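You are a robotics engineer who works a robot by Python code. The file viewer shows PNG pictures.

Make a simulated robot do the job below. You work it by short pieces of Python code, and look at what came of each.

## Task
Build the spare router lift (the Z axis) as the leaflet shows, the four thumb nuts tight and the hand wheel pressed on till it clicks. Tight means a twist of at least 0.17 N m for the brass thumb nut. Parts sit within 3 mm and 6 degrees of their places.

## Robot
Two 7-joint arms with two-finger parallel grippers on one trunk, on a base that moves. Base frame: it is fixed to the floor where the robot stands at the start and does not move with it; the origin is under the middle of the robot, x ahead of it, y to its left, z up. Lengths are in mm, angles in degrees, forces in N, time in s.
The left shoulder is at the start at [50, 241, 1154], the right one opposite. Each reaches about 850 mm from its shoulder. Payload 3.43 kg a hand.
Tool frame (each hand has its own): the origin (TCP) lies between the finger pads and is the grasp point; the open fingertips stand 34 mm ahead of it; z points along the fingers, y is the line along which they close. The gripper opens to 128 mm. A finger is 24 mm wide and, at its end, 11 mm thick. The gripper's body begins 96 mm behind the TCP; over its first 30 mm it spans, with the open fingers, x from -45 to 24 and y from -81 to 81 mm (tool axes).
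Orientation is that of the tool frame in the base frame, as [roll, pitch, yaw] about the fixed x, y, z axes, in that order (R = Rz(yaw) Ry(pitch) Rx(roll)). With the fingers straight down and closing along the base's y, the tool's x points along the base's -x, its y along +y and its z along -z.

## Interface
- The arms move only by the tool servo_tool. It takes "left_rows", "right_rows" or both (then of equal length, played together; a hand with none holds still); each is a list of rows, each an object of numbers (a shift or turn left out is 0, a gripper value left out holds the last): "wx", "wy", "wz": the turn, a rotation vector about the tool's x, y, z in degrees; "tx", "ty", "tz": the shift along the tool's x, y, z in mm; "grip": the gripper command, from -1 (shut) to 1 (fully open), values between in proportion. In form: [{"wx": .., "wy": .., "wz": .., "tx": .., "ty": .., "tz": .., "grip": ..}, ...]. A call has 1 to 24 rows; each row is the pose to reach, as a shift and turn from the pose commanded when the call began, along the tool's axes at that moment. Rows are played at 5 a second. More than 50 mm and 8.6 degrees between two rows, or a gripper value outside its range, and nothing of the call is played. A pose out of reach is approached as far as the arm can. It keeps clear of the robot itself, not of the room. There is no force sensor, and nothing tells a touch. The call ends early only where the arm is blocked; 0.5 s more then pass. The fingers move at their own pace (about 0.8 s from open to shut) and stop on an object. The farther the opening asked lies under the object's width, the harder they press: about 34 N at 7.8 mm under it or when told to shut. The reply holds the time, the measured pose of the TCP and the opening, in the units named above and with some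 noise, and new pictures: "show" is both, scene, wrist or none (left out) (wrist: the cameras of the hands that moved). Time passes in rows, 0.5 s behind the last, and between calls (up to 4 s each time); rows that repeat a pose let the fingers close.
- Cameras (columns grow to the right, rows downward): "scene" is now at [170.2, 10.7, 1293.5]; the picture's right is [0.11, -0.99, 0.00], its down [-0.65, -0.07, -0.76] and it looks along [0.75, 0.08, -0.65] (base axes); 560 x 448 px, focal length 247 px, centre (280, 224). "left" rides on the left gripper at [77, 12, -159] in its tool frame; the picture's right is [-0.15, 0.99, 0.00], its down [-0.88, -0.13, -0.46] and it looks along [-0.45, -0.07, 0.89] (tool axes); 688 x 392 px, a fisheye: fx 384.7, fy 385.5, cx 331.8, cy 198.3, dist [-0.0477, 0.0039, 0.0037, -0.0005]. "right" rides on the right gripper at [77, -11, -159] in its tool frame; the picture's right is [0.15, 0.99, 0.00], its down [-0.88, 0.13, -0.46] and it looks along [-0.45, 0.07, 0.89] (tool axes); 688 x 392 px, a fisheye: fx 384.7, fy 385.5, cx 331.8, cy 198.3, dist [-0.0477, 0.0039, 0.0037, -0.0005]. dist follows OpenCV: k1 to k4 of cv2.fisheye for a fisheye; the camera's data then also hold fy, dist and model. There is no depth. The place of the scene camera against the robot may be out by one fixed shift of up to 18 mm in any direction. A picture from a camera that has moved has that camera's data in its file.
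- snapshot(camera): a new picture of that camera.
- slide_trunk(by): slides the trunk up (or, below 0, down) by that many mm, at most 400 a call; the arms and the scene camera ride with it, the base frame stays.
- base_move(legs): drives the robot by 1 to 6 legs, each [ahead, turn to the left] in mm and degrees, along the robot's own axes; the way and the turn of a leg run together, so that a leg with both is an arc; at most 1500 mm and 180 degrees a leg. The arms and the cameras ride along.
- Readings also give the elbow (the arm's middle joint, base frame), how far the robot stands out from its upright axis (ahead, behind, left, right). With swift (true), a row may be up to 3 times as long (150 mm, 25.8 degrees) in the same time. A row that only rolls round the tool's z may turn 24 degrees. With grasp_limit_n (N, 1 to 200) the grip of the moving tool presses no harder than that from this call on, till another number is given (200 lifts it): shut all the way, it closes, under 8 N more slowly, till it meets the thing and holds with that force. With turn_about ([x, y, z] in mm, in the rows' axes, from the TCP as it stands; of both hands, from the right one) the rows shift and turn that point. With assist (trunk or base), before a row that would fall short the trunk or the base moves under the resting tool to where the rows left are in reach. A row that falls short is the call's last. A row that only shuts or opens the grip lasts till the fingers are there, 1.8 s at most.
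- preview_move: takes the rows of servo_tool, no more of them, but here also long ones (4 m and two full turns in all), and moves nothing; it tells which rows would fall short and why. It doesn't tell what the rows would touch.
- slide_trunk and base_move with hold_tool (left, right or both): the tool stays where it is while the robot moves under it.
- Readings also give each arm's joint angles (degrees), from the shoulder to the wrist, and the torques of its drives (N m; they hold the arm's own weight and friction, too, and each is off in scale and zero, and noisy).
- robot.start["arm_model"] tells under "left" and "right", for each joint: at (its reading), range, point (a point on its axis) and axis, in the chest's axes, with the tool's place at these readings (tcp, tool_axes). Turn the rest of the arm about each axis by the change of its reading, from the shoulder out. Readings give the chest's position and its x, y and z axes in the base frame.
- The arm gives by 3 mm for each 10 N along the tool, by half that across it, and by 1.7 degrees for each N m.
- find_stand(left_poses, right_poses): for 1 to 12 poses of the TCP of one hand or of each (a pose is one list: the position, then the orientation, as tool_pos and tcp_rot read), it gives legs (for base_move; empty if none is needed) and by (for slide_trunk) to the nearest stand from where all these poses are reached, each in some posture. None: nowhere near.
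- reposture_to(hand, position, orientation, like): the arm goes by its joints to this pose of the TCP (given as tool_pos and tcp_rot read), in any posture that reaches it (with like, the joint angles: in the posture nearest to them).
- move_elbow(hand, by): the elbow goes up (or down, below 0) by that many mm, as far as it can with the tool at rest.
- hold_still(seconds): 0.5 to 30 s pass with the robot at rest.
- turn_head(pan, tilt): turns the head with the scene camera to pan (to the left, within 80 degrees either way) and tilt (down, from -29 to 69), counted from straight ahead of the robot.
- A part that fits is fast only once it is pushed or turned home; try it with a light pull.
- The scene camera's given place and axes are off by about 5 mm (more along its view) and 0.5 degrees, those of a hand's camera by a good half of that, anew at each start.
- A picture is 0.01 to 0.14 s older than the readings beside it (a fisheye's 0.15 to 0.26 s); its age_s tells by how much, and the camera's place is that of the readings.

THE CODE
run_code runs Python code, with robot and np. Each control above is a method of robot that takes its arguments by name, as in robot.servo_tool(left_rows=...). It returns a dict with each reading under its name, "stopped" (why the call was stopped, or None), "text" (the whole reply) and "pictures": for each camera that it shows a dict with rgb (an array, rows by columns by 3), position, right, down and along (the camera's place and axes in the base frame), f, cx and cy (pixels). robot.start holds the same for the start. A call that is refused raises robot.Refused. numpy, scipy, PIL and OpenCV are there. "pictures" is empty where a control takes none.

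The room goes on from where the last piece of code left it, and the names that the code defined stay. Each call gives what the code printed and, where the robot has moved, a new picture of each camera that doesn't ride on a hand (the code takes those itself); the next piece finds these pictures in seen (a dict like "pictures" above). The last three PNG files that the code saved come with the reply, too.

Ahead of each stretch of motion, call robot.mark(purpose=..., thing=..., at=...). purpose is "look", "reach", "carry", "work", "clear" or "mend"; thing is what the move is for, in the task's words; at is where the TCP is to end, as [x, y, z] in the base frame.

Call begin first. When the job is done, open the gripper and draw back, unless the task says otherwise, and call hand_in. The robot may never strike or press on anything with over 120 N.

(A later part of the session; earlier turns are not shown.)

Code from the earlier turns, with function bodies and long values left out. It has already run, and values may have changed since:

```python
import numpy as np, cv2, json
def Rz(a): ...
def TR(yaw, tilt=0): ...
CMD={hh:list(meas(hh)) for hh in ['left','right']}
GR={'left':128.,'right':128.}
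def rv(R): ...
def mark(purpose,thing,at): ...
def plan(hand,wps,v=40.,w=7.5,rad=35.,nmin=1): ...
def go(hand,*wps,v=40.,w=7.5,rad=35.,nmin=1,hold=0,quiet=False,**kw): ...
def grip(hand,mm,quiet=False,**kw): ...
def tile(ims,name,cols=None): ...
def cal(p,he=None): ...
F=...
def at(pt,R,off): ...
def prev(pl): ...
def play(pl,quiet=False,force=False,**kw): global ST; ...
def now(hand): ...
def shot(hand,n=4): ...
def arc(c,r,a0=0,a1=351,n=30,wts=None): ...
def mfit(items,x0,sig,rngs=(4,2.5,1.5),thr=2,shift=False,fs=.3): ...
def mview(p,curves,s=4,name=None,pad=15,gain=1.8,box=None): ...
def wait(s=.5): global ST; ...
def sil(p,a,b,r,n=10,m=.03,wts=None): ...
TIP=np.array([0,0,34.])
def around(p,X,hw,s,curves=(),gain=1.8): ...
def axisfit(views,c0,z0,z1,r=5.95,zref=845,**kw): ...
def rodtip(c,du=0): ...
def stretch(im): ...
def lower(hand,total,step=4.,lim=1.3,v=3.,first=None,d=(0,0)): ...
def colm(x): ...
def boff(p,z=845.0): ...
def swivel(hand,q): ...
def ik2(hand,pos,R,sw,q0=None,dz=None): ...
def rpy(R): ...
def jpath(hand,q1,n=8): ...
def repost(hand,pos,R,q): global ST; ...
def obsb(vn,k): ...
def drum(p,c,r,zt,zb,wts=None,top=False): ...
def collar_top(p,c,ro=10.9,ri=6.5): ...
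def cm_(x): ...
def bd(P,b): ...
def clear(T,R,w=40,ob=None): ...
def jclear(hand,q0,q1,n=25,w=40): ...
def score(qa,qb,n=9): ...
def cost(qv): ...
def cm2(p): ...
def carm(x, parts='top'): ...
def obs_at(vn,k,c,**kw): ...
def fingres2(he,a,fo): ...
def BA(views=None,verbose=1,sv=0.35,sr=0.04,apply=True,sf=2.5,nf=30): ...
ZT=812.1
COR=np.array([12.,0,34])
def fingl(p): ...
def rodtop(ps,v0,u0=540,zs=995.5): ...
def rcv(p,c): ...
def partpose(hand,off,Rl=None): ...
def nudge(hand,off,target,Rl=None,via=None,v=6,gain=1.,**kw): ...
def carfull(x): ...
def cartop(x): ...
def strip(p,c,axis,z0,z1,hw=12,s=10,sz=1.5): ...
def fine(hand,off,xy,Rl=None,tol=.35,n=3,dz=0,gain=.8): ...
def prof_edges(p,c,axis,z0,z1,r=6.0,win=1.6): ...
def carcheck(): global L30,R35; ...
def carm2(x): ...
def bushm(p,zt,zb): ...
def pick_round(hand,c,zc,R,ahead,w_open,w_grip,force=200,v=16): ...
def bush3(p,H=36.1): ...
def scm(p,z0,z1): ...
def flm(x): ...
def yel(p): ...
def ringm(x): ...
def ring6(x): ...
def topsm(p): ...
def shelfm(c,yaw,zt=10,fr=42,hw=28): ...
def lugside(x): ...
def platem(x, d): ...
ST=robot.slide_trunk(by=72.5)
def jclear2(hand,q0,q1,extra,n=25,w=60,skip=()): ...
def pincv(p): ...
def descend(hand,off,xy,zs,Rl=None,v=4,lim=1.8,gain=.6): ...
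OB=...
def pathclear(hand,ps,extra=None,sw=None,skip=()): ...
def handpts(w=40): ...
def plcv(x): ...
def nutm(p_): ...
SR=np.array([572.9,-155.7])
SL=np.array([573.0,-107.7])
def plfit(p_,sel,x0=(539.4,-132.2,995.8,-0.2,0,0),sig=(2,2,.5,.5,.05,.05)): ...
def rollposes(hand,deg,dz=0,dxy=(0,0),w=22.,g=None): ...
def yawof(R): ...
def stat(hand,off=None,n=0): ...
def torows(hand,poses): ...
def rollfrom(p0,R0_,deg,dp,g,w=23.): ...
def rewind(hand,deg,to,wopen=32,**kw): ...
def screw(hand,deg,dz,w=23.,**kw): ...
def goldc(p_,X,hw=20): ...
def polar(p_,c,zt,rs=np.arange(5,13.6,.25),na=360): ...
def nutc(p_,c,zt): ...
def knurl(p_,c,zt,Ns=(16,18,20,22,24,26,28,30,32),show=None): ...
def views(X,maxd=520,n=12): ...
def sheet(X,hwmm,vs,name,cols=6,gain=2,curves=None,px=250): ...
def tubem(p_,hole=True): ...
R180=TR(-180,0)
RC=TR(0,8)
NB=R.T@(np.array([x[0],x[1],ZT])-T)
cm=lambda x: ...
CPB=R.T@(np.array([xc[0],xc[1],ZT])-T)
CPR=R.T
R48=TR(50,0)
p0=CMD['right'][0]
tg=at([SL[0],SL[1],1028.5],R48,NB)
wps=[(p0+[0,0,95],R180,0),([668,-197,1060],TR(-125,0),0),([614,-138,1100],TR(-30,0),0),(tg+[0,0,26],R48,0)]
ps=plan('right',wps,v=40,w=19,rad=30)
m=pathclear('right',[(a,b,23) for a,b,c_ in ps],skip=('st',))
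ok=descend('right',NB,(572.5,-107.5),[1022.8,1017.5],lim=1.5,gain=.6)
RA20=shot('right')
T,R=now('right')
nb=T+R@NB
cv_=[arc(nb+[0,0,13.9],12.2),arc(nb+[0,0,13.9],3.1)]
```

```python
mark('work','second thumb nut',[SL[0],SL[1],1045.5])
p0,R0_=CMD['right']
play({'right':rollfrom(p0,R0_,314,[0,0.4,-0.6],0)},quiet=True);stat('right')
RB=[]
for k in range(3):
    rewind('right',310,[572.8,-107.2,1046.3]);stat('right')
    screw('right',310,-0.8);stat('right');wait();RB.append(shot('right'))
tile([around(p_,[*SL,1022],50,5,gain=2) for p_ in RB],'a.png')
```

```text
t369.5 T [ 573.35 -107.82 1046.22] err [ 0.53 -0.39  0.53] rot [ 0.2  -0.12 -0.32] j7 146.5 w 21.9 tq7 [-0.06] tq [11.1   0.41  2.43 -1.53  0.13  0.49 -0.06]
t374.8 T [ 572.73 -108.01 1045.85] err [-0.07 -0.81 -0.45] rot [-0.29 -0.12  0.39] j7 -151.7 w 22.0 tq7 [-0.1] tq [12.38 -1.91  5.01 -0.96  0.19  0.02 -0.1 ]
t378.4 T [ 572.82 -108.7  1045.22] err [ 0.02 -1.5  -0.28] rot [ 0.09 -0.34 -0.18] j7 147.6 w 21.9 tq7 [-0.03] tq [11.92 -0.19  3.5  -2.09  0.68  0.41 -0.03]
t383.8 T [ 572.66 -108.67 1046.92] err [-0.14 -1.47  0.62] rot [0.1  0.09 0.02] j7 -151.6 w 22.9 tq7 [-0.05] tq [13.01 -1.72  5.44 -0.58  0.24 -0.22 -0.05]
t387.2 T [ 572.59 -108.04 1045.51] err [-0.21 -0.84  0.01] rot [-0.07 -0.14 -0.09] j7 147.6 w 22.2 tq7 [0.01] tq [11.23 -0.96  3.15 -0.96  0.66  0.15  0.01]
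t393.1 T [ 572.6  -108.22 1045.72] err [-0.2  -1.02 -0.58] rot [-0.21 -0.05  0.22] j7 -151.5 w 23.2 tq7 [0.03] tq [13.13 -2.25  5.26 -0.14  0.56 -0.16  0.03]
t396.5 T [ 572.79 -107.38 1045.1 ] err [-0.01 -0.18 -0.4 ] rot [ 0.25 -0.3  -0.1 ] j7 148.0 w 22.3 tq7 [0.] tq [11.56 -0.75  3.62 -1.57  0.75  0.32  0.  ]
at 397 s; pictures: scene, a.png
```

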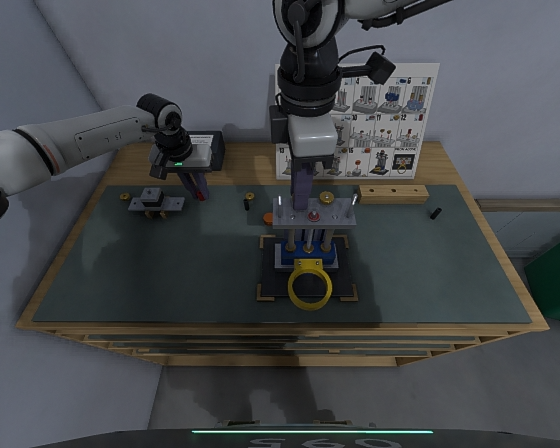

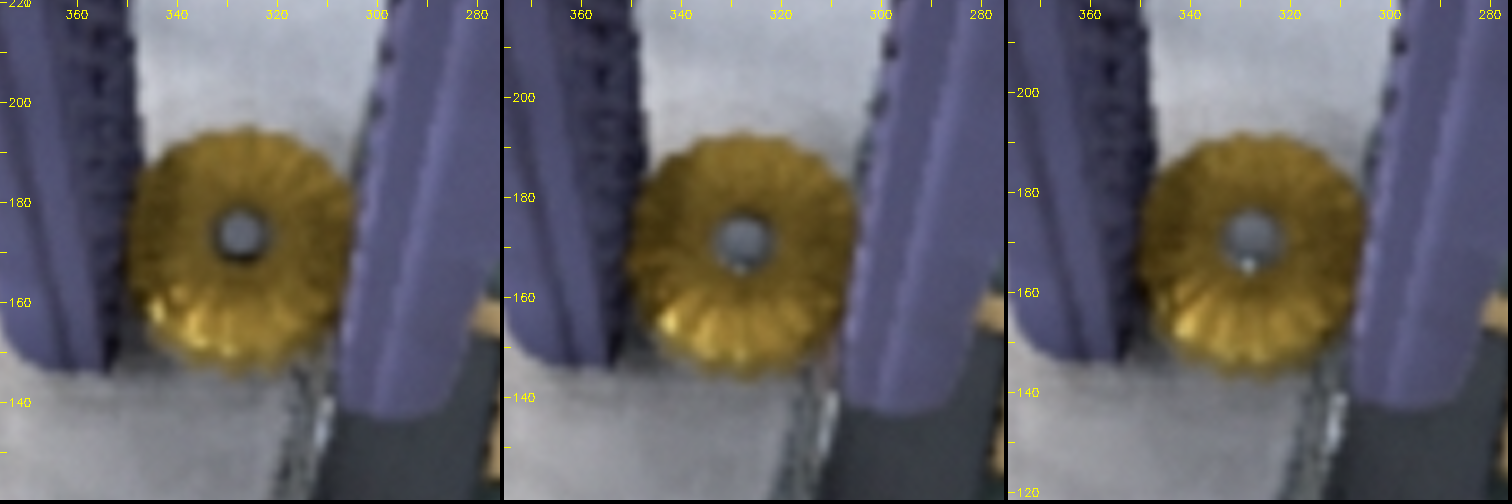

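```python
def tighten(hand,deg,dz):
    p0,R0_=CMD[hand];n=int(np.ceil(deg/23.));s=np.r_[.5,np.ones(n)] if deg>50 else np.ones(n);s=np.cumsum(s)/s.sum()
    play({hand:[(p0+[0,0,dz*k],Rz(-deg*k)@R0_,0) for k in s]},quiet=True)
    tq=[ST[hand+'_joint torques'][6]];stat(hand);wait();tq.append(ST[hand+'_joint torques'][6]);print('wrist torque',tq);return tq
rewind('right',310,[572.8,-107.2,1046.2],grasp_limit_n=34);stat('right')
tq=tighten('right',240,-0.5);print(yawof(CMD['right'][1]))
RA21=shot('right');tile([around(RA21,[*SL,1022],60,5,gain=1.4)],'a.png')
```

```text
t401.7 T [ 572.57 -108.12 1046.61] err [-0.23 -0.92  0.41] rot [ 0.16 -0.12 -0.1 ] j7 -151.2 w 22.4 tq7 [-0.1] tq [13.23 -1.37  5.24 -0.62  0.22 -0.02 -0.1 ]
t404.5 T [ 572.46 -107.93 1046.  ] err [-0.34 -0.73  0.3 ] rot [-0.04 -0.08  0.85] j7 82.3 w 22.3 tq7 [0.65] tq [12.41 -0.78  4.17 -1.51  0.67  0.32  0.65]
wrist torque [0.65, 0.35]
166.00000000000003
at 405 s; pictures: scene, a.png
```

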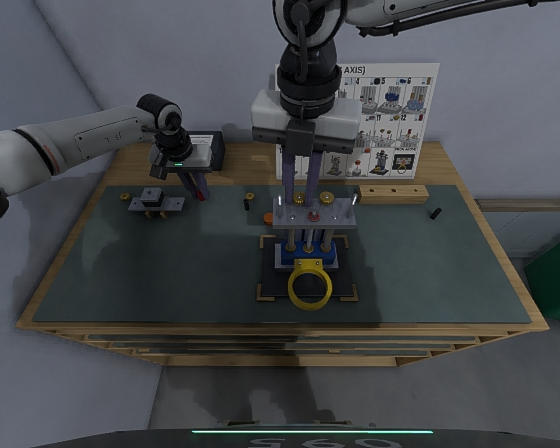

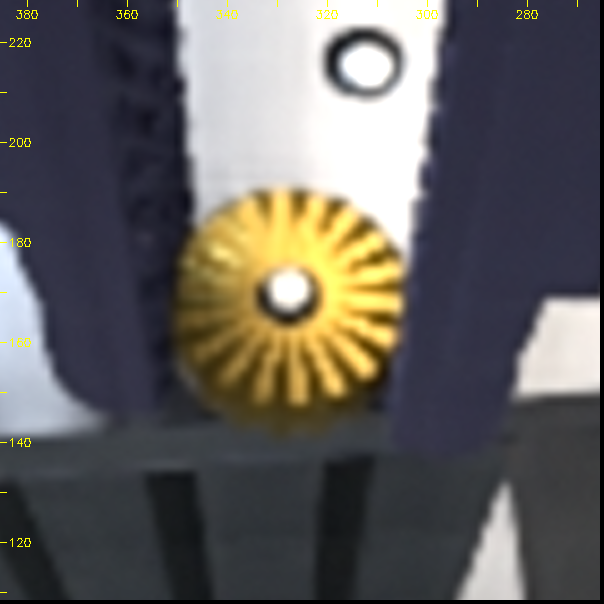

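```python
OB['nutL']=([560,-120,1008],[585,-95,1023]);OB.pop('st',None);OB['screw']=([535,-137,1008],[544,-128,1018])
AX=np.array([539.4,-132.2])
c=F['spR'];RS=TR(-95,0);p0,R0_=CMD['right']
TS=at([c[0],c[1],832],RS,TIP)+RS[:,0]*-3
GR['right']=34
wr=[(p0+[0,0,60],R0_,34),([610,-260,1112],TR(-160,0),32),([672,-460,1010],TR(-110,0),30),(TS+[0,0,70],RS,30),(TS+[0,0,34],RS,30)]
pr=plan('right',wr,v=42,w=8.2,rad=30);GR['right']=0
print(len(pr));m1=pathclear('right',pr[3:])
q0=CMD['left'][0];tg=at([*AX,1027],RC,CPB)
wl=[(q0+[0,0,60],RC,0),([720,100,1020],RC,0),([620,-40,1125],RC,0),(tg+[0,0,52],RC,0),(tg,RC,0)]
pl_=plan('left',wl,v=36,rad=35);print(len(pl_));m2=pathclear('left',[(a,b,18) for a,b,c_ in pl_],extra=np.array([CPB+[9*np.cos(a),9*np.sin(a),0] for a in np.arange(0,6.2,.8)]),skip=('screw',))
print([round(np.linalg.norm(a[0]-b[0])) for a,b in zip(pr+[pr[-1]]*10,pl_)]);print(prev({'right':pr,'left':pl_}))
```

```text
17
{'lsR': 33, 'stand': 26} elbow v max -411 q end [100, 43, -130, 65, -68, 64, -71]
18
{'frame': 17, 'lsR': 32, 'lsL': 32, 'nutR': 15, 'mplate': 20, 'nutL': 15} elbow v max 291 q end [99, 6, -86, 95, -88, 94, -91]
[366, 368, 367, 363, 363, 365, 365, 362, 363, 369, 381, 395, 409, 417, 426, 425, 418, 415]
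every row is in reach
at 405 s; pictures: scene
```

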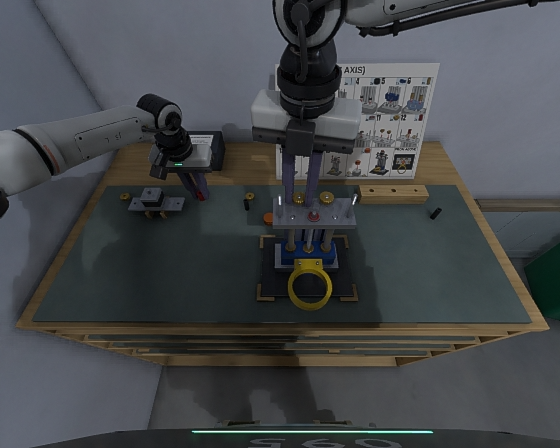

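```python
mark('clear','second thumb nut',p0+[0,0,60])
grip('right',34,quiet=True)
mark('carry','red coupler',at([*AX,1010],RC,CPB))
play({'right':pr,'left':pl_});wait()
RA22=shot('right');LA22=shot('left')
xs,sd,r=mfit([(RA22,tubem(RA22))],F['spR'],[2,2,.05,.1,.1]);print('spacer',xs,sd,r)
T,R=now('left');cb=T+R@CPB;print('coupler bottom',cb,rv(R@CPR))
x,sd,r,cv_=plfit(LA22,(0,1,5,6,8,10));print(x,sd,r)
cm=lambda x:[arc([x[0],x[1],cb[2]+25.1],9.2,-60,60,10),arc([x[0],x[1],cb[2]+25.1],9.2,120,240,10),arc([x[0],x[1],cb[2]+25.1],4.1,0,340,18),arc([x[2],x[3],cb[2]],9.2,120,240,10)]
xc,sd,r=mfit([(LA22,cm)],[*cb[:2],*cb[:2]],[2,2,2,2]);print('cpl',xc,sd,r)
tile([around(RA22,xs[:3],70,5,tubem(RA22)(xs),gain=2),around(LA22,[*AX,1022],120,4,cv_+cm(xc)+[arc([*AX,1017.5],4)],gain=1.6)],'a.png')
```

```text
right t410.0 pos [ 680.78 -485.13  900.27] err [ 0.31 -1.68  0.27] rot [-0.   -0.02  0.02] w 30.4 q [92, 47, -113, 65, -79, 71, -69] elb [402, -547, 1227]
left t410.0 pos [ 538.17 -133.16 1068.49] err [ 0.04 -0.48 -0.63] rot [ 0.05 -0.1  -0.1 ] w 18.0 q [100, 6, -88, 95, -88, 92, -91] elb [481, 166, 1285]
spacer [ 680.4  -480.48  848.2     6.35    3.1 ] [0.06 0.07 0.06 0.06 0.07] 0.1
coupler bottom [ 539.5  -132.97 1026.83] [-0.06 -0.01 -0.03]
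[ 539.29 -131.8   996.57   -0.29   -0.01    0.01] [0.19 0.11 0.33 0.15 0.06 0.06] 0.59
cpl [ 539.56 -132.88  539.5  -133.12] [0.1  0.11 0.15 0.22] 0.13
at 411 s; pictures: scene, a.png
```

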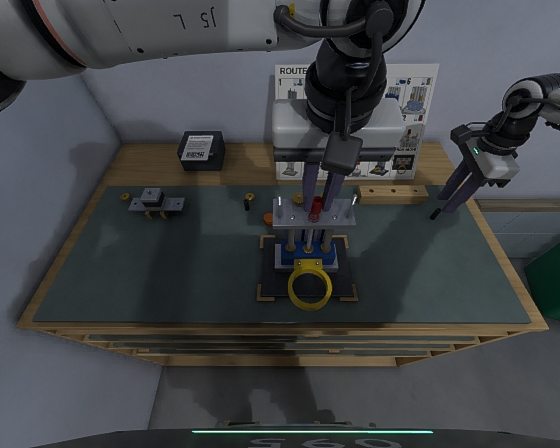

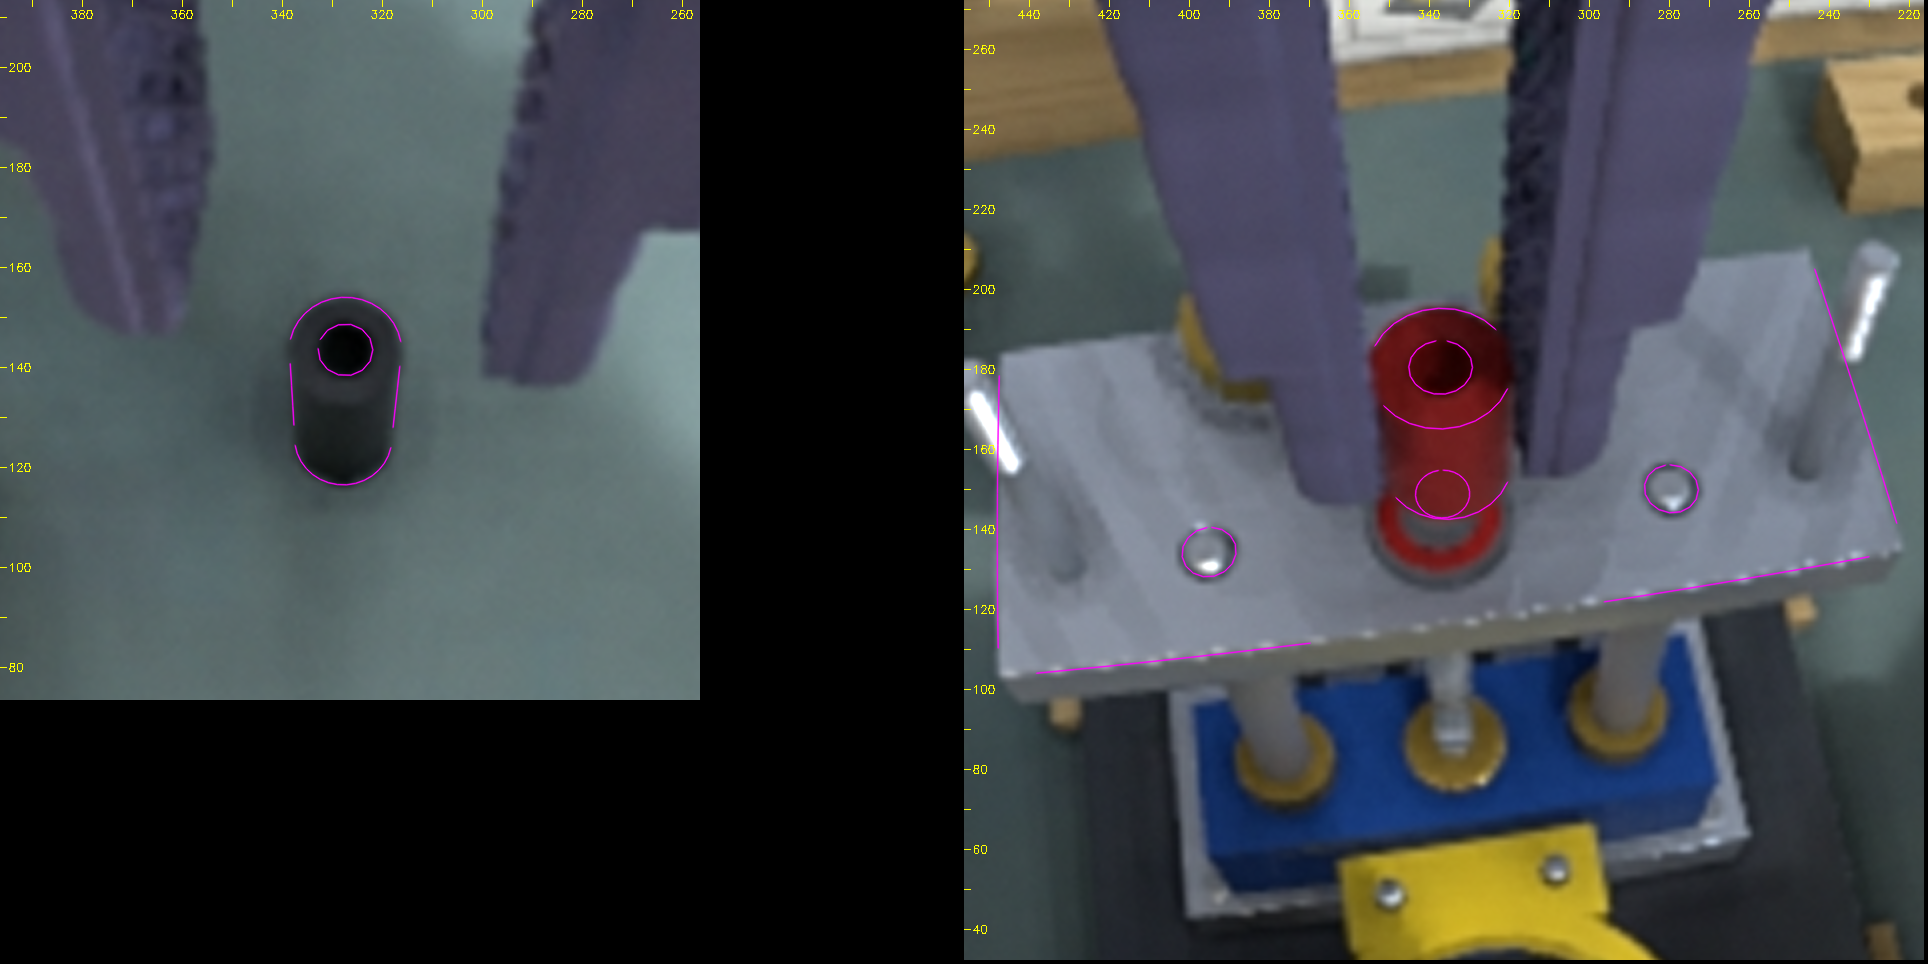

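```python
er=now('right')[0]-CMD['right'][0]
TS=at([680.4,-480.5,831],RS,TIP)-3*RS[:,0]-er*[1,.6,1]
pr=plan('right',[(TS+[0,0,18],RS,28),(TS,RS,24)],v=14,rad=4)
q0=CMD['left'][0];pl_=plan('left',[(q0+[0.05,0.7,-3],RC,0),(q0+[0.05,0.7,-7.5],RC,0)],v=4,rad=1)
play({'right':pr,'left':pl_});print(partpose('left',CPB))
ok=descend('left',CPB,(539.6,-131.9),[1015.5,1012],lim=1.3,gain=.5);print(ok)
wait();LA23=shot('left');T,R=now('left');cb=T+R@CPB
xc,sd,r=mfit([(LA23,cm)],[*cb[:2],*cb[:2]],[2,2,2,2]);print('cpl',cb,xc,sd,r)
tile([around(LA23,[*AX,1022],70,5,cm([*cb[:2],*cb[:2]]),gain=1.6)],'a.png')
```

```text
right t411.8 pos [ 680.4  -483.45  865.44] err [ 0.39 -0.7   0.68] rot [0.02 0.03 0.03] w 24.3 q [88, 45, -113, 62, -79, 68, -70] elb [407, -536, 1214]
left t411.8 pos [ 537.16 -132.2  1062.1 ] err [-1.02 -0.23  0.48] rot [ 0.   -0.09 -0.18] w 18.0 q [100, 7, -88, 96, -88, 92, -91] elb [483, 166, 1282]
(array([ 538.5 , -131.73, 1019.98]), None)
to 1015.5 part [ 539.72 -131.63 1015.3 ] rot None err [-0.37 -0.13  0.28]
to 1012 part [ 539.34 -131.03 1011.89] rot None err [-0.75  0.4   0.17]
True
cpl [ 539.31 -131.38 1012.32] [ 539.38 -131.31  538.11 -131.08] [0.11 0.11 0.15 0.27] 0.18
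at 414 s; pictures: scene, a.png
```

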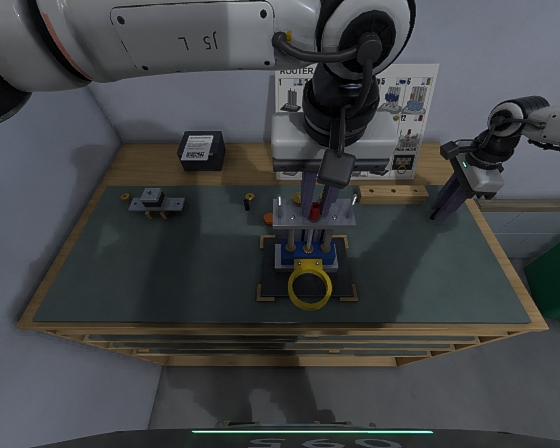

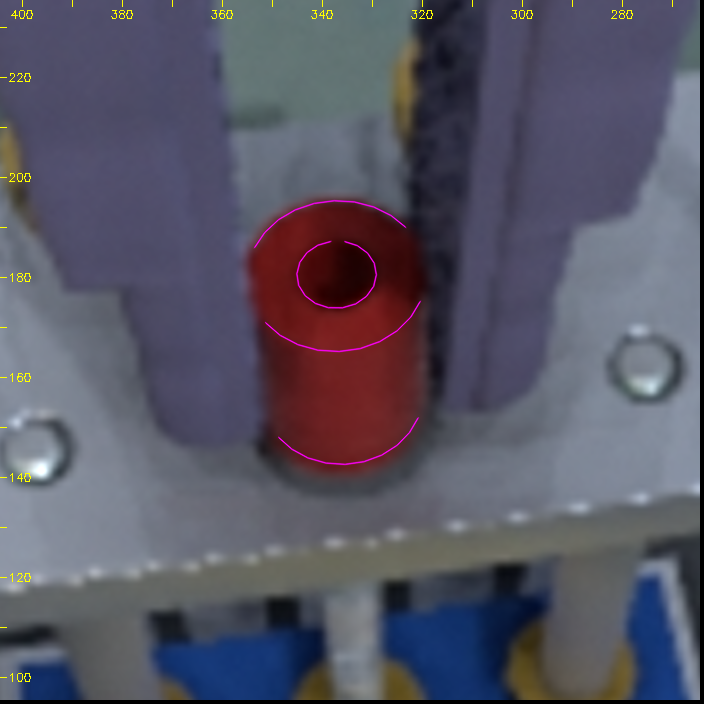

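```python
hit=lower('left',6,step=2,first=4,lim=1.3);print(hit,partpose('left',CPB),ST['left_joint torques'])
mark('reach','black spacer',CMD['right'][0])
grip('right',0,grasp_limit_n=8);wait()
LA24=shot('left');RA24=shot('right')
T,R=now('left');cb=T+R@CPB
xc,sd,r=mfit([(LA24,cm)],[*cb[:2],*cb[:2]],[2,2,2,2]);print('cpl',cb,xc,sd,r)
def tm(zb,L,r,rh,az):
    return lambda x:[arc([x[0],x[1],zb+L],r,az+130,az+230,10),arc([x[0],x[1],zb+L],r,az-50,az+50,10),arc([x[0],x[1],zb+L],rh,0,340,18),arc([x[2],x[3],zb],r,az-60,az+60,10)]
def azof(p_,X): d=cal(p_)['position']-np.array(X);return np.degrees(np.arctan2(d[1],d[0]))
m_=tm(ZT,36.1,6.25,3.15,azof(RA24,[680,-480,830]));xs,sd,r=mfit([(RA24,m_)],[680.4,-480.5]*2,[2]*4);print('spacer',xs,sd,r)
T,R=now('right');SRB=R.T@(np.array([xs[2],xs[3],ZT])-T);SRR=R.T;print(SRB)
tile([around(LA24,[*AX,1022],70,5,cm([*cb[:2],*cb[:2]]),gain=1.6),around(RA24,[680,-480,835],70,5,m_(xs),gain=2.5)],'a.png')
```

```text
down 4.0 z 1052.1 err [-0.53 -0.15  2.23] rot [ 0.   -0.22 -0.22]
True (array([ 539.63, -131.65, 1009.95]), None) [10.09, 1.51, 5.02, 0.87, 0.08, -0.33, 0.14]
right t416.5 pos [ 681.22 -482.99  865.65] err [ 1.21 -0.24  0.89] rot [-0.06 -0.11  0.06] w 12.4 q [88, 45, -113, 62, -79, 68, -70] elb [408, -537, 1213]
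cpl [ 539.64 -131.65 1009.89] [ 539.7  -131.54  539.28 -131.6 ] [0.11 0.11 0.19 0.29] 0.17
spacer [ 681.83 -480.61  681.75 -480.38] [0.13 0.1  0.18 0.14] 0.11
[ 2.66  0.22 53.54]
at 417 s; pictures: scene, a.png
```

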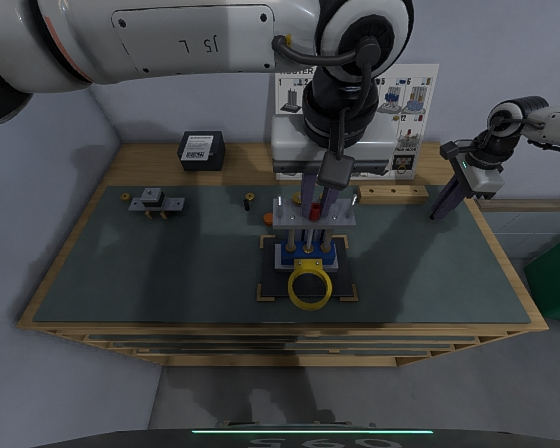

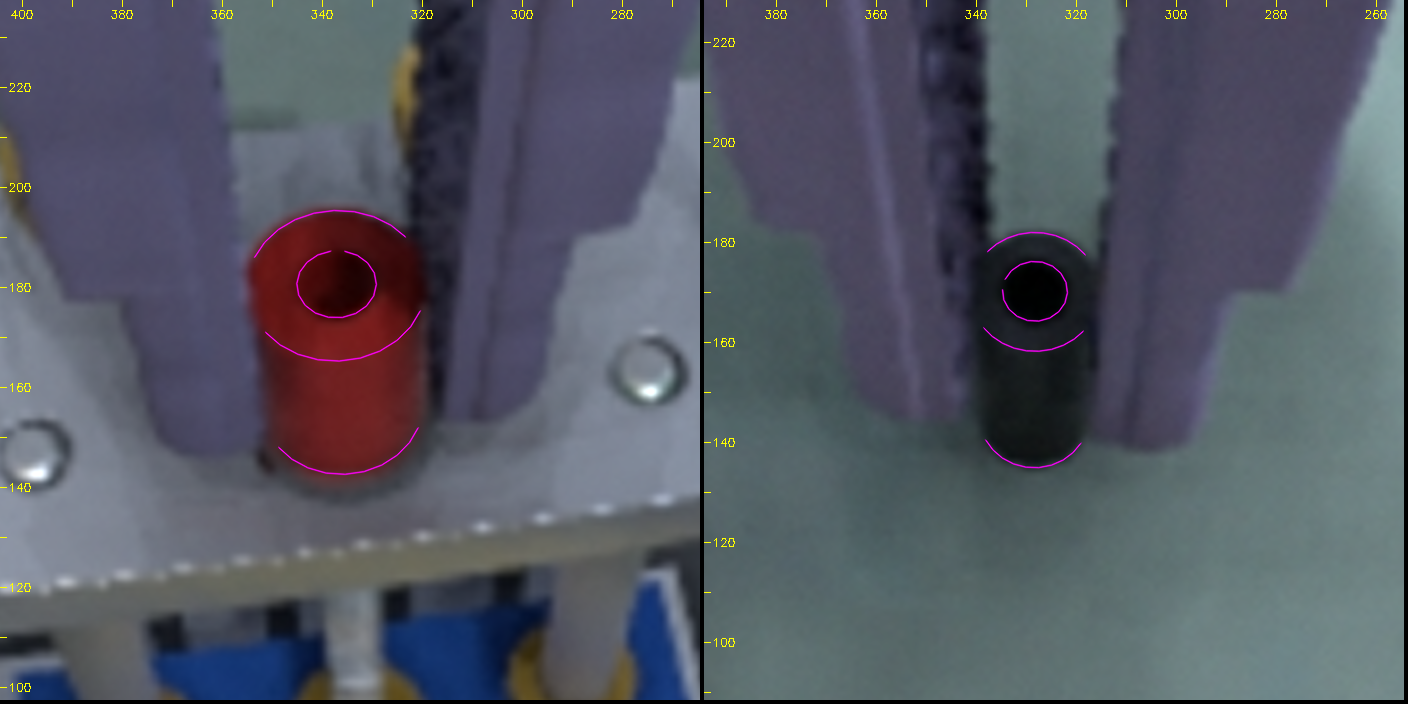

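```python
allp={k:v for k,v in globals().items() if isinstance(v,dict) and 'rgb' in v and k[0] in 'LRS' and 'T' in v and k not in('RL',)}
def studm(p_):
    def m(x):
        az=azof(p_,[x[0],x[1],x[2]])
        return sil(p_,[x[0],x[1],1012],[x[0],x[1],x[2]-2],x[3],14)+[arc([x[0],x[1],x[2]-.3],x[3]-.4,az+130,az+230,8),arc([x[0],x[1],1007.8],x[3],az-50,az+50,8)]
    return m
ims=[]
for nm,v0,ks in (('lsL',-74.2,['LA22','LA23','R69','R68','RA3','RA4','RA19','L60','L54']),('lsR',-190.2,['LA22','LA23','R69','R68','RA5','LA3','LA7','L54','RA6'])):
    x=[539.4,v0,1059,3]
    for it in range(2): x,sd,r=mfit([(allp[k],studm(allp[k])) for k in ks],x,[2,3,2,.3],shift=.4,rngs=(3,2,1.5))
    print(nm,x,sd,r);F[nm]=x
    for k in ks:
        d_=np.linalg.norm(cal(allp[k])['position']-x[:3]);hw=30*385/d_
        ims.append(around(allp[k],[x[0],x[1],1035],hw,95/hw,studm(allp[k])(x),gain=1.6))
tile(ims,'a.png',9)
```

```text
lsL [ 540.05  -73.92 1057.04    2.51] [0.16 0.15 0.25 0.05] 0.38
lsR [ 539.33 -189.67 1059.2     2.64] [0.22 0.17 0.24 0.04] 0.33
at 417 s; pictures: a.png
```

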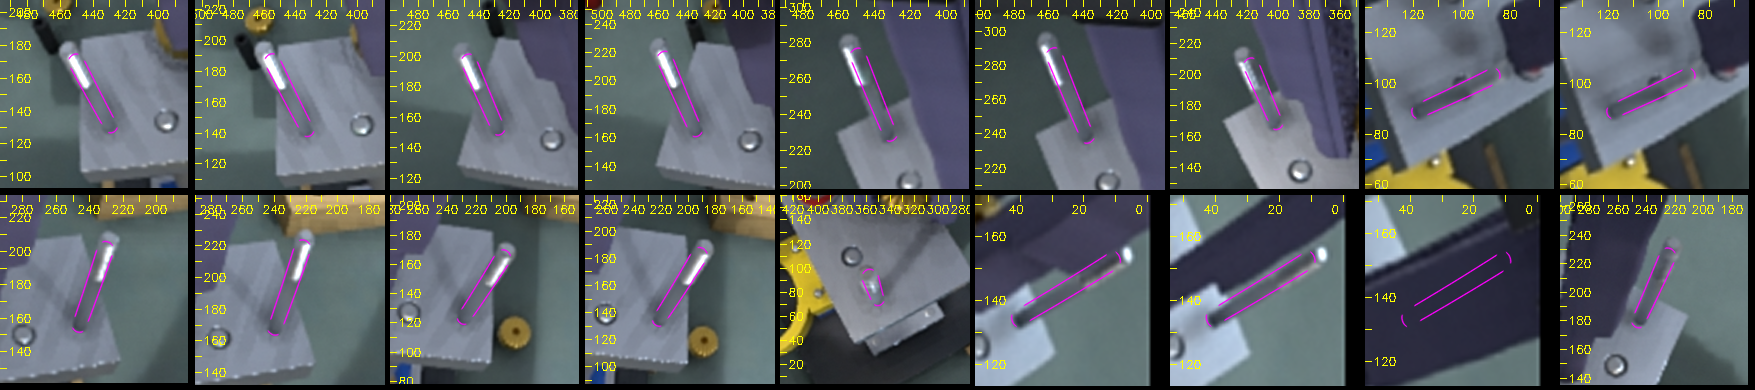

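```python
ims=[]
for nm,v0,ks in (('lsL',-74.2,['LA22','LA23','R69','R68','RA3','RA4','RA19','L60']),('lsR',-190.2,['LA22','LA23','R69','R68','RA5','LA3','LA7','RA6'])):
    x=[539.4,v0,1064,3]
    for it in range(2): x,sd,r=mfit([(allp[k],studm(allp[k])) for k in ks],x,[2,3,1,.1],shift=.4,rngs=(1.5,1.5))
    print(nm,x,sd,r);F[nm]=x
    for k in ks:
        d_=np.linalg.norm(cal(allp[k])['position']-x[:3]);hw=24*385/d_
        ims.append(around(allp[k],[x[0],x[1],1040],hw,110/hw,studm(allp[k])(x),gain=1.6))
tile(ims,'a.png',8)
```

```text
lsL [ 539.68  -73.43 1063.75    2.76] [0.18 0.16 0.16 0.04] 0.18
lsR [ 539.2  -189.62 1064.25    2.51] [0.15 0.18 0.16 0.04] 0.2
at 417 s; pictures: a.png
```

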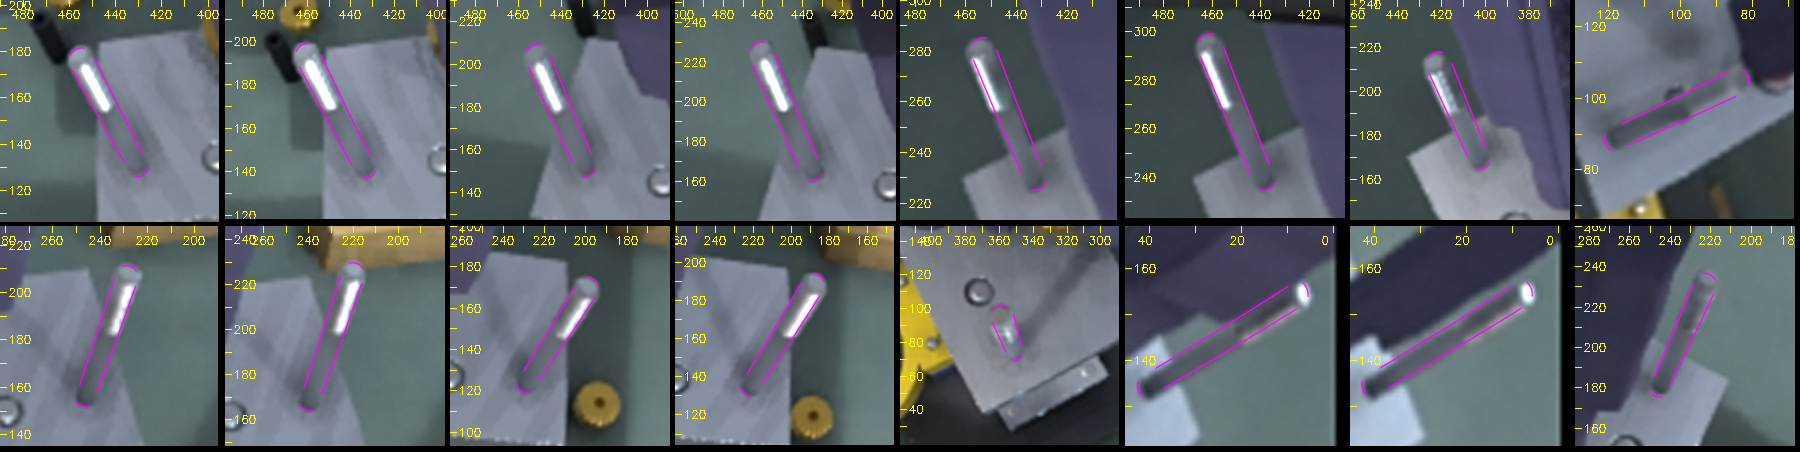

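```python
LSL=np.array([539.7,-73.6]);LSR=np.array([539.2,-189.7])
OB['lsR']=([536,-193,1008],[543,-186,1064.5]);OB['lsL']=([536,-77,1008],[543,-70,1064.5]);OB['screw']=([530,-141,1008],[549,-123,1035])
q0=CMD['left'][0];c=F['spL'];TL=at([c[0]-10,c[1],830],RC,COR)
GR['left']=30
wl=[(q0+[0,0,68],RC,30),([640,-40,1125],RC,30),(TL+[-4,0,110],RC,30),(TL+[0,0,36],RC,30)]
pl_=plan('left',wl,v=38,rad=28);GR['left']=0;print(len(pl_));m2=pathclear('left',pl_[1:])
p0=CMD['right'][0];RS2=TR(-12,0);tg=at([*LSR,1071],RS2,SRB)
wr=[(p0+[0,0,60],RS,0),([640,-400,1080],TR(-65,0),0),([560,-230,1155],TR(-20,0),0),(tg+[0,0,22],RS2,0),(tg,RS2,0)]
pr=plan('right',wr,v=38,w=8,rad=30);print(len(pr));m1=pathclear('right',[(a,b,12) for a,b,c_ in pr],extra=np.array([SRB+[6*np.cos(a),6*np.sin(a),0] for a in np.arange(0,6.2,.8)]))
print([round(np.linalg.norm(a[0]-b[0])) for a,b in zip(pr,pl_+[pl_[-1]]*10)]);print(prev({'right':pr,'left':pl_}))
if min(m1,m2)>4:
    mark('clear','red coupler',q0+[0,0,68])
    grip('left',30,quiet=True)
    mark('carry','black spacer',at([*LSR,1008],RS2,SRB))
    play({'right':pr,'left':pl_});wait()
    RA25=shot('right');LA25=shot('left')
    xl,sd,r=mfit([(LA25,tubem(LA25))],F['spL'],[2,2,.05,.1,.1]);print('left spacer',xl,sd,r)
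    T,R=now('right');sb=T+R@SRB;print('spacer bottom',sb,rv(R@SRR))
    m_=tm(sb[2],36.1,6.25,3.15,azof(RA25,sb));xs,sd,r=mfit([(RA25,m_)],[*sb[:2]]*2,[2]*4);print('spacer',xs,sd,r)
    x,sd,r,cv_=plfit(RA25,(0,1,6,8,10));print(x,sd,r)
    tile([around(LA25,xl[:3],70,5,tubem(LA25)(xl),gain=2),around(RA25,[*LSR,1050],110,4,cv_+m_(xs)+studm(RA25)([*LSR,1064,2.8]),gain=1.6)],'a.png')
```

```text
14
{'frame': 43, 'lsR': 28, 'lsL': 26, 'nutR': 33, 'nutL': 33, 'screw': 18} elbow v max 240 q end [84, 18, -98, 68, -98, 74, -129]
16
{'lsR': 7, 'stand': 27} elbow v max -463 q end [122, 29, -105, 102, -63, 86, -99]
[421, 421, 414, 400, 390, 385, 377, 365, 357, 357, 364, 372, 380, 371, 355, 349]
every row is in reach
right t421.6 pos [ 541.08 -191.11 1124.11] err [-0.67 -0.65 -0.43] rot [-0.27 -0.14  0.02] w 12.4 q [116, 30, -98, 102, -67, 91, -97] elb [426, -471, 1348]
left t421.6 pos [711.61  17.86 900.25] err [ 0.22 -0.28 -1.09] rot [ 0.01 -0.18 -0.3 ] w 30.2 q [82, 19, -95, 68, -101, 75, -129] elb [473, 232, 1186]
left spacer [713.9   18.27 848.21   6.26   3.15] [0.09 0.07 0.06 0.06 0.08] 0.13
spacer bottom [ 538.68 -190.63 1070.59] [-0.35  0.21 82.94]
spacer [ 538.78 -190.31  538.81 -190.6 ] [0.1  0.14 0.15 0.17] 0.1
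[ 538.96 -133.    997.59   -0.29   -0.      0.  ] [0.23 0.29 0.8  0.16 0.06 0.06] 0.42
at 422 s; pictures: scene, a.png
```

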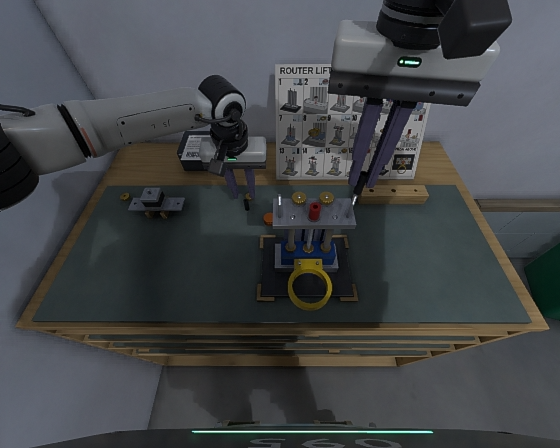

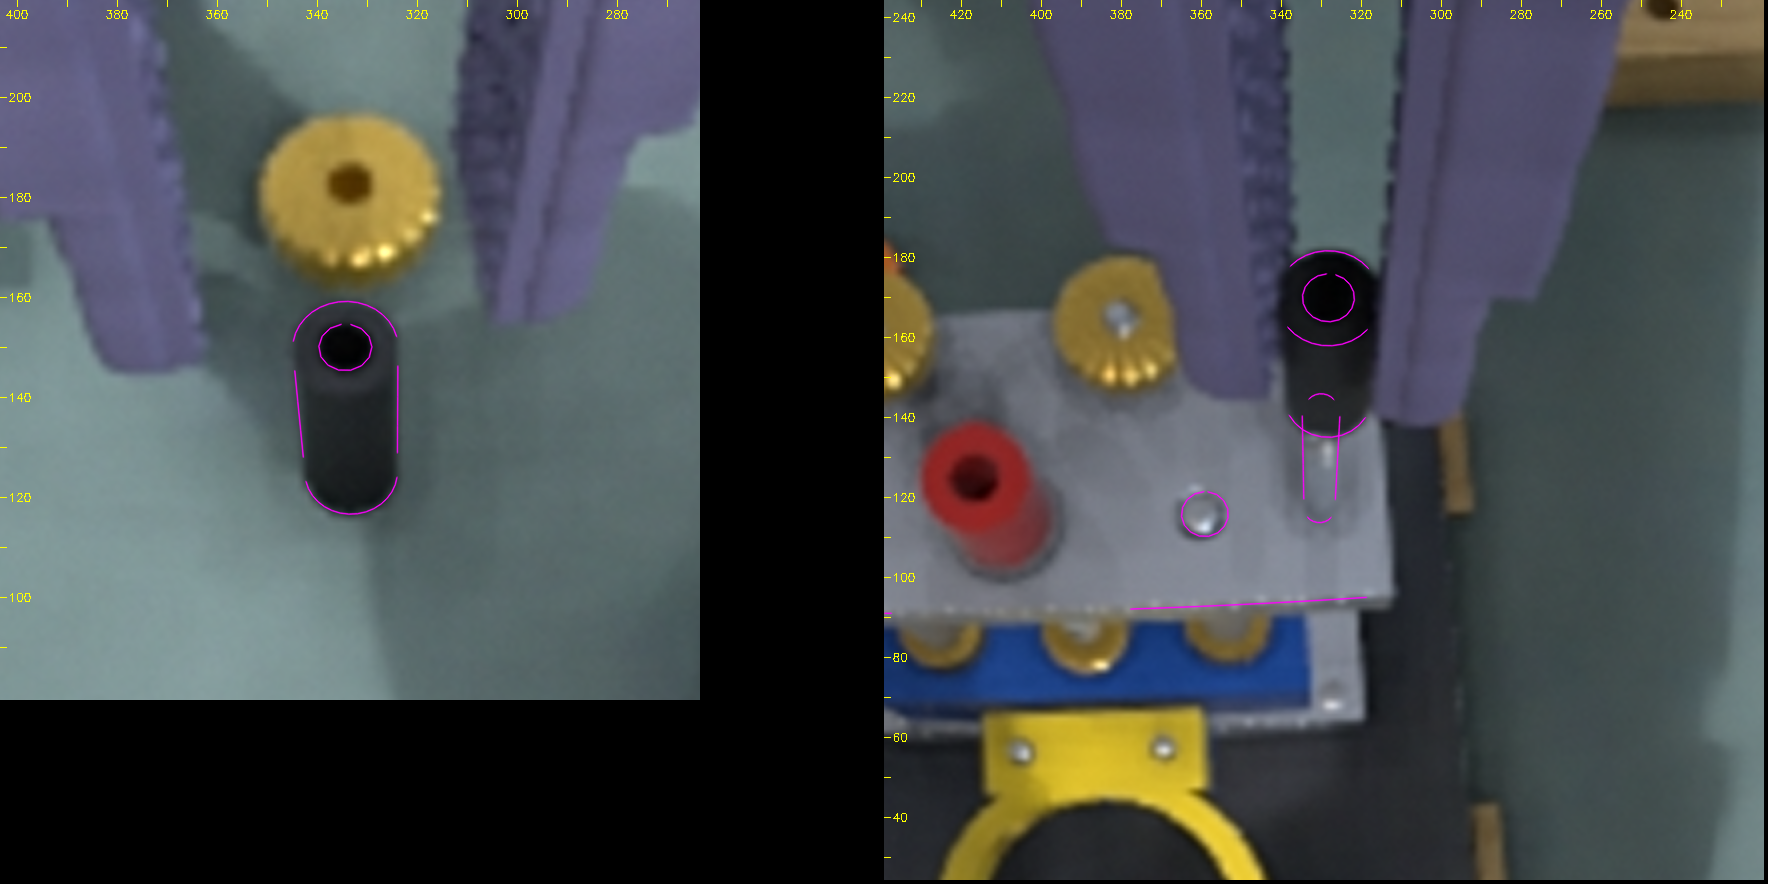

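```python
x,sd,r,cv_=plfit(RA25,(0,1,5,8,10),sig=(2,2,.05,.1,.05,.05));print(x,sd,r)
xs_,sd,r=mfit([(RA25,lambda x:sil(RA25,[x[0],x[1],1012],[x[0],x[1],1050],2.9,14)+[arc([x[0],x[1],1007.8],2.9,azof(RA25,sb)-50,azof(RA25,sb)+50,8)])],LSR,[1,1],rngs=(1.5,1.5));print(xs_,sd,r)
xc,sd,r=mfit([(RA25,lambda x:[arc([x[0],x[1],1034.9],9.1),arc([x[0],x[1],1034.9],4.05)])],AX,[2,2]);print('coupler top',xc,sd,r)
tile([around(RA25,[*LSR,1040],35,10,sil(RA25,[*xs_,1012],[*xs_,1050],2.9,14),gain=2)],'a.png')
```

```text
[ 539.4  -132.33  995.8    -0.25   -0.     -0.  ] [0.14 0.15 0.06 0.12 0.06 0.06] 0.52
[ 538.91 -189.89] [0.27 0.12] 0.15
coupler top [ 539.83 -131.93] [0.09 0.08] 0.17
at 422 s; pictures: a.png
```

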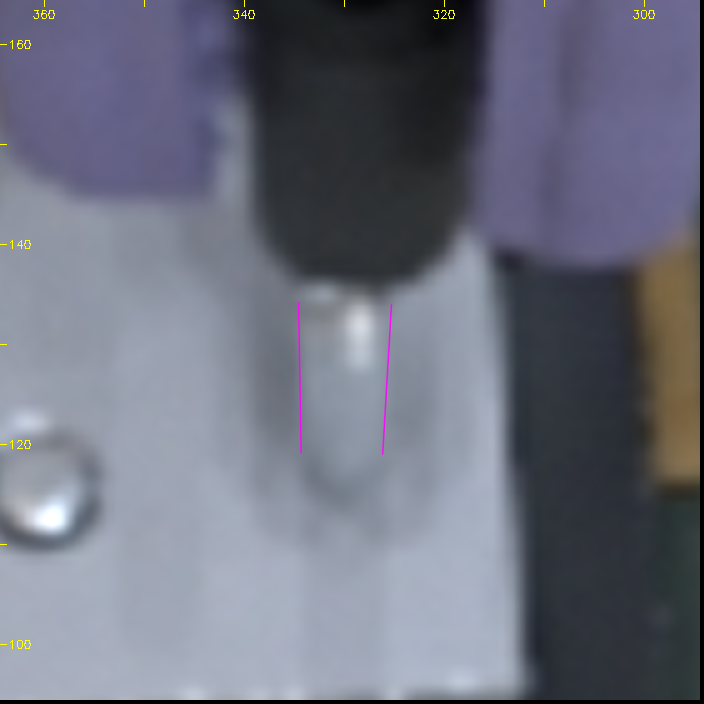

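```python
el=now('left')[0]-CMD['left'][0]
TL=at([713.9-10,18.2,829.5],RC,COR)-el*[.5,1,.5]
pl_=plan('left',[(TL+[0,0,18],RC,27),(TL,RC,24)],v=14,rad=4)
p0=CMD['right'][0];pr=plan('right',[(p0+[0.25,0.35,-2],RS2,0),(p0+[0.25,0.35,-5.3],RS2,0)],v=3,rad=1)
play({'right':pr,'left':pl_});print(partpose('right',SRB))
ok=descend('right',SRB,(539.2,-189.9),[1061,1054],lim=1.3,gain=.5);print(ok)
wait();RA26=shot('right');T,R=now('right');sb=T+R@SRB
m_=tm(sb[2],36.1,6.25,3.15,azof(RA26,sb));xs,sd,r=mfit([(RA26,m_)],[*sb[:2]]*2,[2]*4);print('spacer',sb,xs,sd,r)
tile([around(RA26,sb+[0,0,12],50,7,m_([*sb[:2]]*2),gain=2)],'a.png')
```

```text
right t423.6 pos [ 541.87 -190.61 1118.88] err [-0.13 -0.49 -0.36] rot [-0.23 -0.14 -0.1 ] w 12.4 q [116, 30, -98, 103, -67, 90, -97] elb [427, -470, 1346]
left t423.6 pos [710.48  17.01 865.48] err [-0.36 -0.77  0.11] rot [-0.05 -0.08 -0.13] w 24.2 q [79, 18, -96, 66, -102, 72, -129] elb [471, 227, 1168]
(array([ 539.45, -190.06, 1065.33]), None)
to 1061 part [ 539.61 -189.69 1062.19] rot None err [ 0.02 -0.16  0.84]
to 1054 part [ 538.35 -189.61 1053.04] rot None err [-1.01 -0.04 -0.12]
True
spacer [ 538.35 -189.6  1053.07] [ 538.46 -189.26  538.42 -189.55] [0.1  0.14 0.13 0.16] 0.12
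at 426 s; pictures: scene, a.png
```

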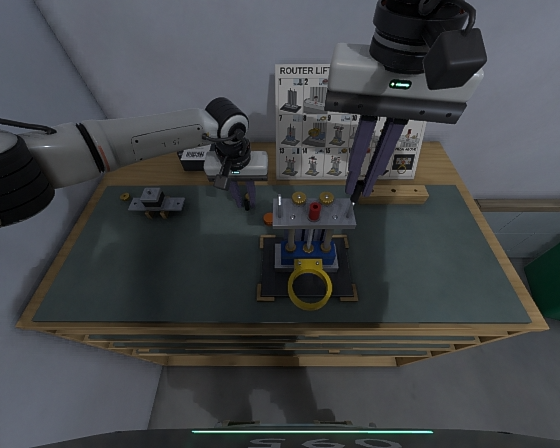

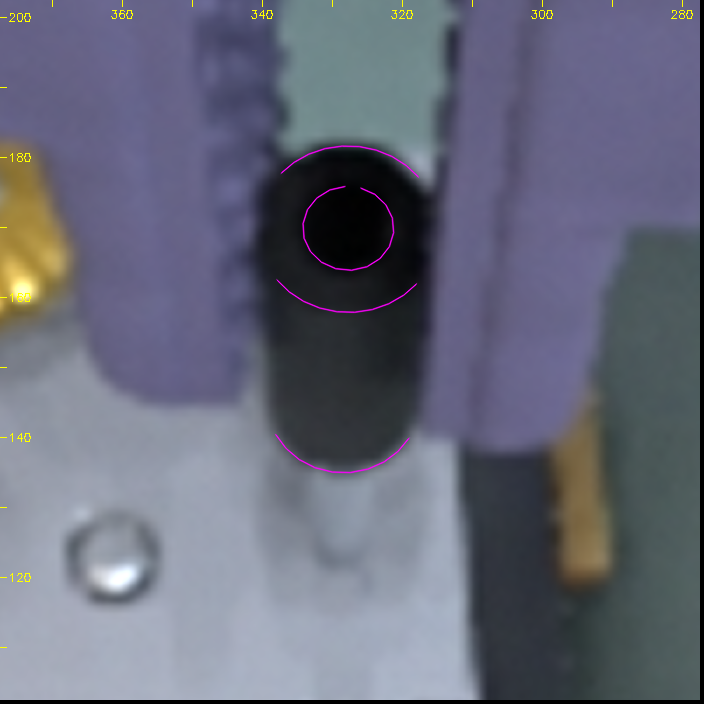

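```python
p0=CMD['right'][0]
go('right',(p0+[0.4,0,-12],),(p0+[0.4,0,1011-sb[2]],),v=10,rad=3);print(partpose('right',SRB))
hit=lower('right',4.5,step=4.5,lim=1.0);print(hit,partpose('right',SRB))
wait();RA27=shot('right');T,R=now('right');sb=T+R@SRB
m_=tm(sb[2],36.1,6.25,3.15,azof(RA27,sb));xs,sd,r=mfit([(RA27,m_)],[*sb[:2]]*2,[2]*4);print('spacer',sb,xs,sd,r)
tile([around(RA27,sb+[0,0,12],50,7,m_([*sb[:2]]*2),gain=2)],'a.png')
```

```text
right t427.8 pos [ 541.87 -190.84 1064.49] err [-0.33 -0.72 -0.15] rot [-0.26 -0.1  -0.06] w 12.4 q [110, 30, -101, 106, -73, 85, -95] elb [435, -471, 1324]
(array([ 539.41, -190.31, 1010.95]), None)
down 4.5 z 1061.2 err [-0.19 -0.75  1.11] rot [-0.19 -0.16 -0.02]
True (array([ 539.6 , -190.27, 1007.7 ]), None)
spacer [ 539.59 -190.26 1007.7 ] [ 539.45 -190.11  539.47 -190.18] [0.14 0.14 0.13 0.16] 0.21
at 429 s; pictures: scene, a.png
```

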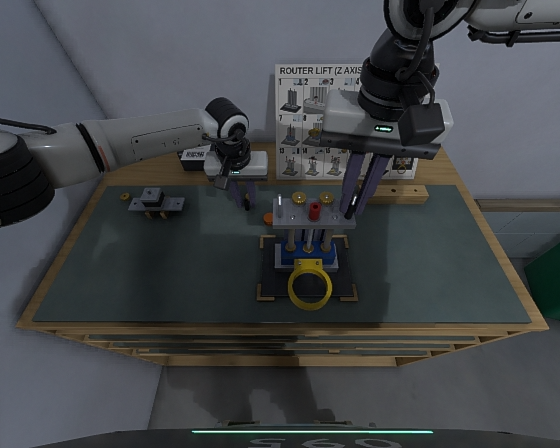

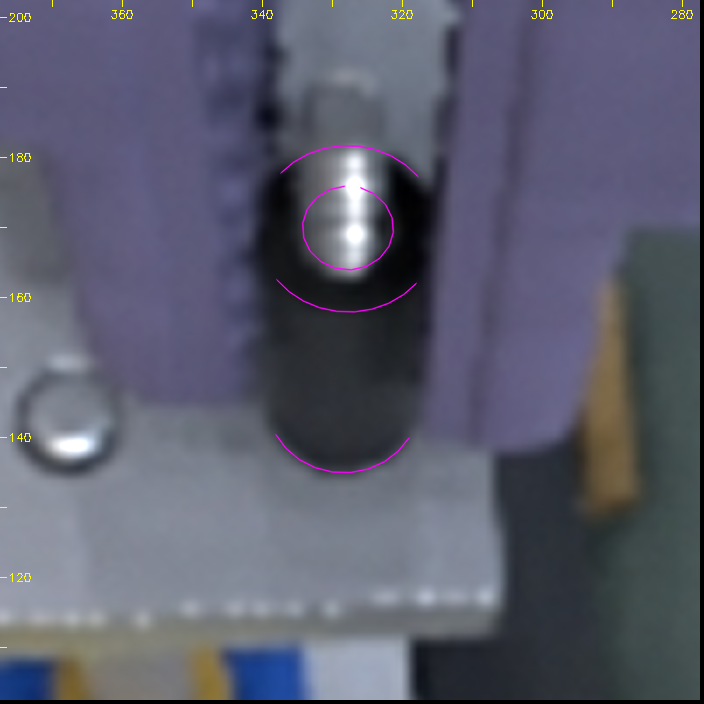

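```python
mark('reach','second black spacer',CMD['left'][0])
play({'right':[(CMD['right'][0],CMD['right'][1],24)],'left':[(CMD['left'][0],CMD['left'][1],0)]},grasp_limit_n=8);wait()
LA27=shot('left')
m_=tm(ZT,36.1,6.25,3.15,azof(LA27,[714,18,830]));xs,sd,r=mfit([(LA27,m_)],[713.9,17.6]*2,[2]*4);print('spacer',xs,sd,r)
T,R=now('left');SLB=R.T@(np.array([xs[2],xs[3],ZT])-T);SLR=R.T;print(SLB)
tile([around(LA27,[714,18,835],60,6,m_(xs),gain=2.5)],'a.png')
OB['lsR']=([533,-196,1008],[546,-183,1064.5])
p0=CMD['right'][0];PK=np.array([590,-365,1105.]);RPK=TR(12,0)
wr=[(p0+[0,0,48],RS2,26),([570,-290,1122],TR(2,0),34),(PK,RPK,34)]
pr=plan('right',wr,v=36,w=8,rad=20);print(len(pr));m1=pathclear('right',pr[2:])
q0=CMD['left'][0];tg=at([*LSL,1071],RC,SLB)
wl=[(q0+[0,0,70],RC,0),([690,10,1040],RC,0),([590,-45,1150],RC,0),(tg+[0,0,22],RC,0),(tg,RC,0)]
pl_=plan('left',wl,v=36,rad=30);print(len(pl_));m2=pathclear('left',[(a,b,12) for a,b,c_ in pl_],extra=np.array([SLB+[6*np.cos(a),6*np.sin(a),0] for a in np.arange(0,6.2,.8)]))
print([round(np.linalg.norm((a[0]-b[0])[:2])) for a,b in zip(pr+[pr[-1]]*10,pl_)]);print(prev({'right':pr,'left':pl_}))
```

```text
right t430.5 pos [ 541.69 -190.74 1060.28] err [-0.52 -0.62  0.15] rot [-0.18 -0.13  0.  ] w 24.3 q [110, 30, -101, 106, -74, 85, -95] elb [438, -474, 1319]
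left t430.5 pos [710.33  17.4  865.56] err [-0.51 -0.38  0.19] rot [-0.06 -0.1  -0.13] w 12.2 q [79, 18, -96, 66, -102, 72, -129] elb [468, 227, 1166]
spacer [713.96  18.01 713.68  17.78] [0.12 0.17 0.14 0.19] 0.09
[ 4.21  0.45 53.4 ]
9
{'lsR': 12} elbow v max -481 q end [123, 50, -114, 98, -69, 89, -149]
14
{'frame': 42, 'lsL': 6} elbow v max 246 q end [104, 16, -82, 101, -82, 99, -94]
[268, 268, 277, 294, 313, 332, 345, 349, 341, 327, 313, 300, 296, 296]
every row is in reach
at 431 s; pictures: scene, a.png
```

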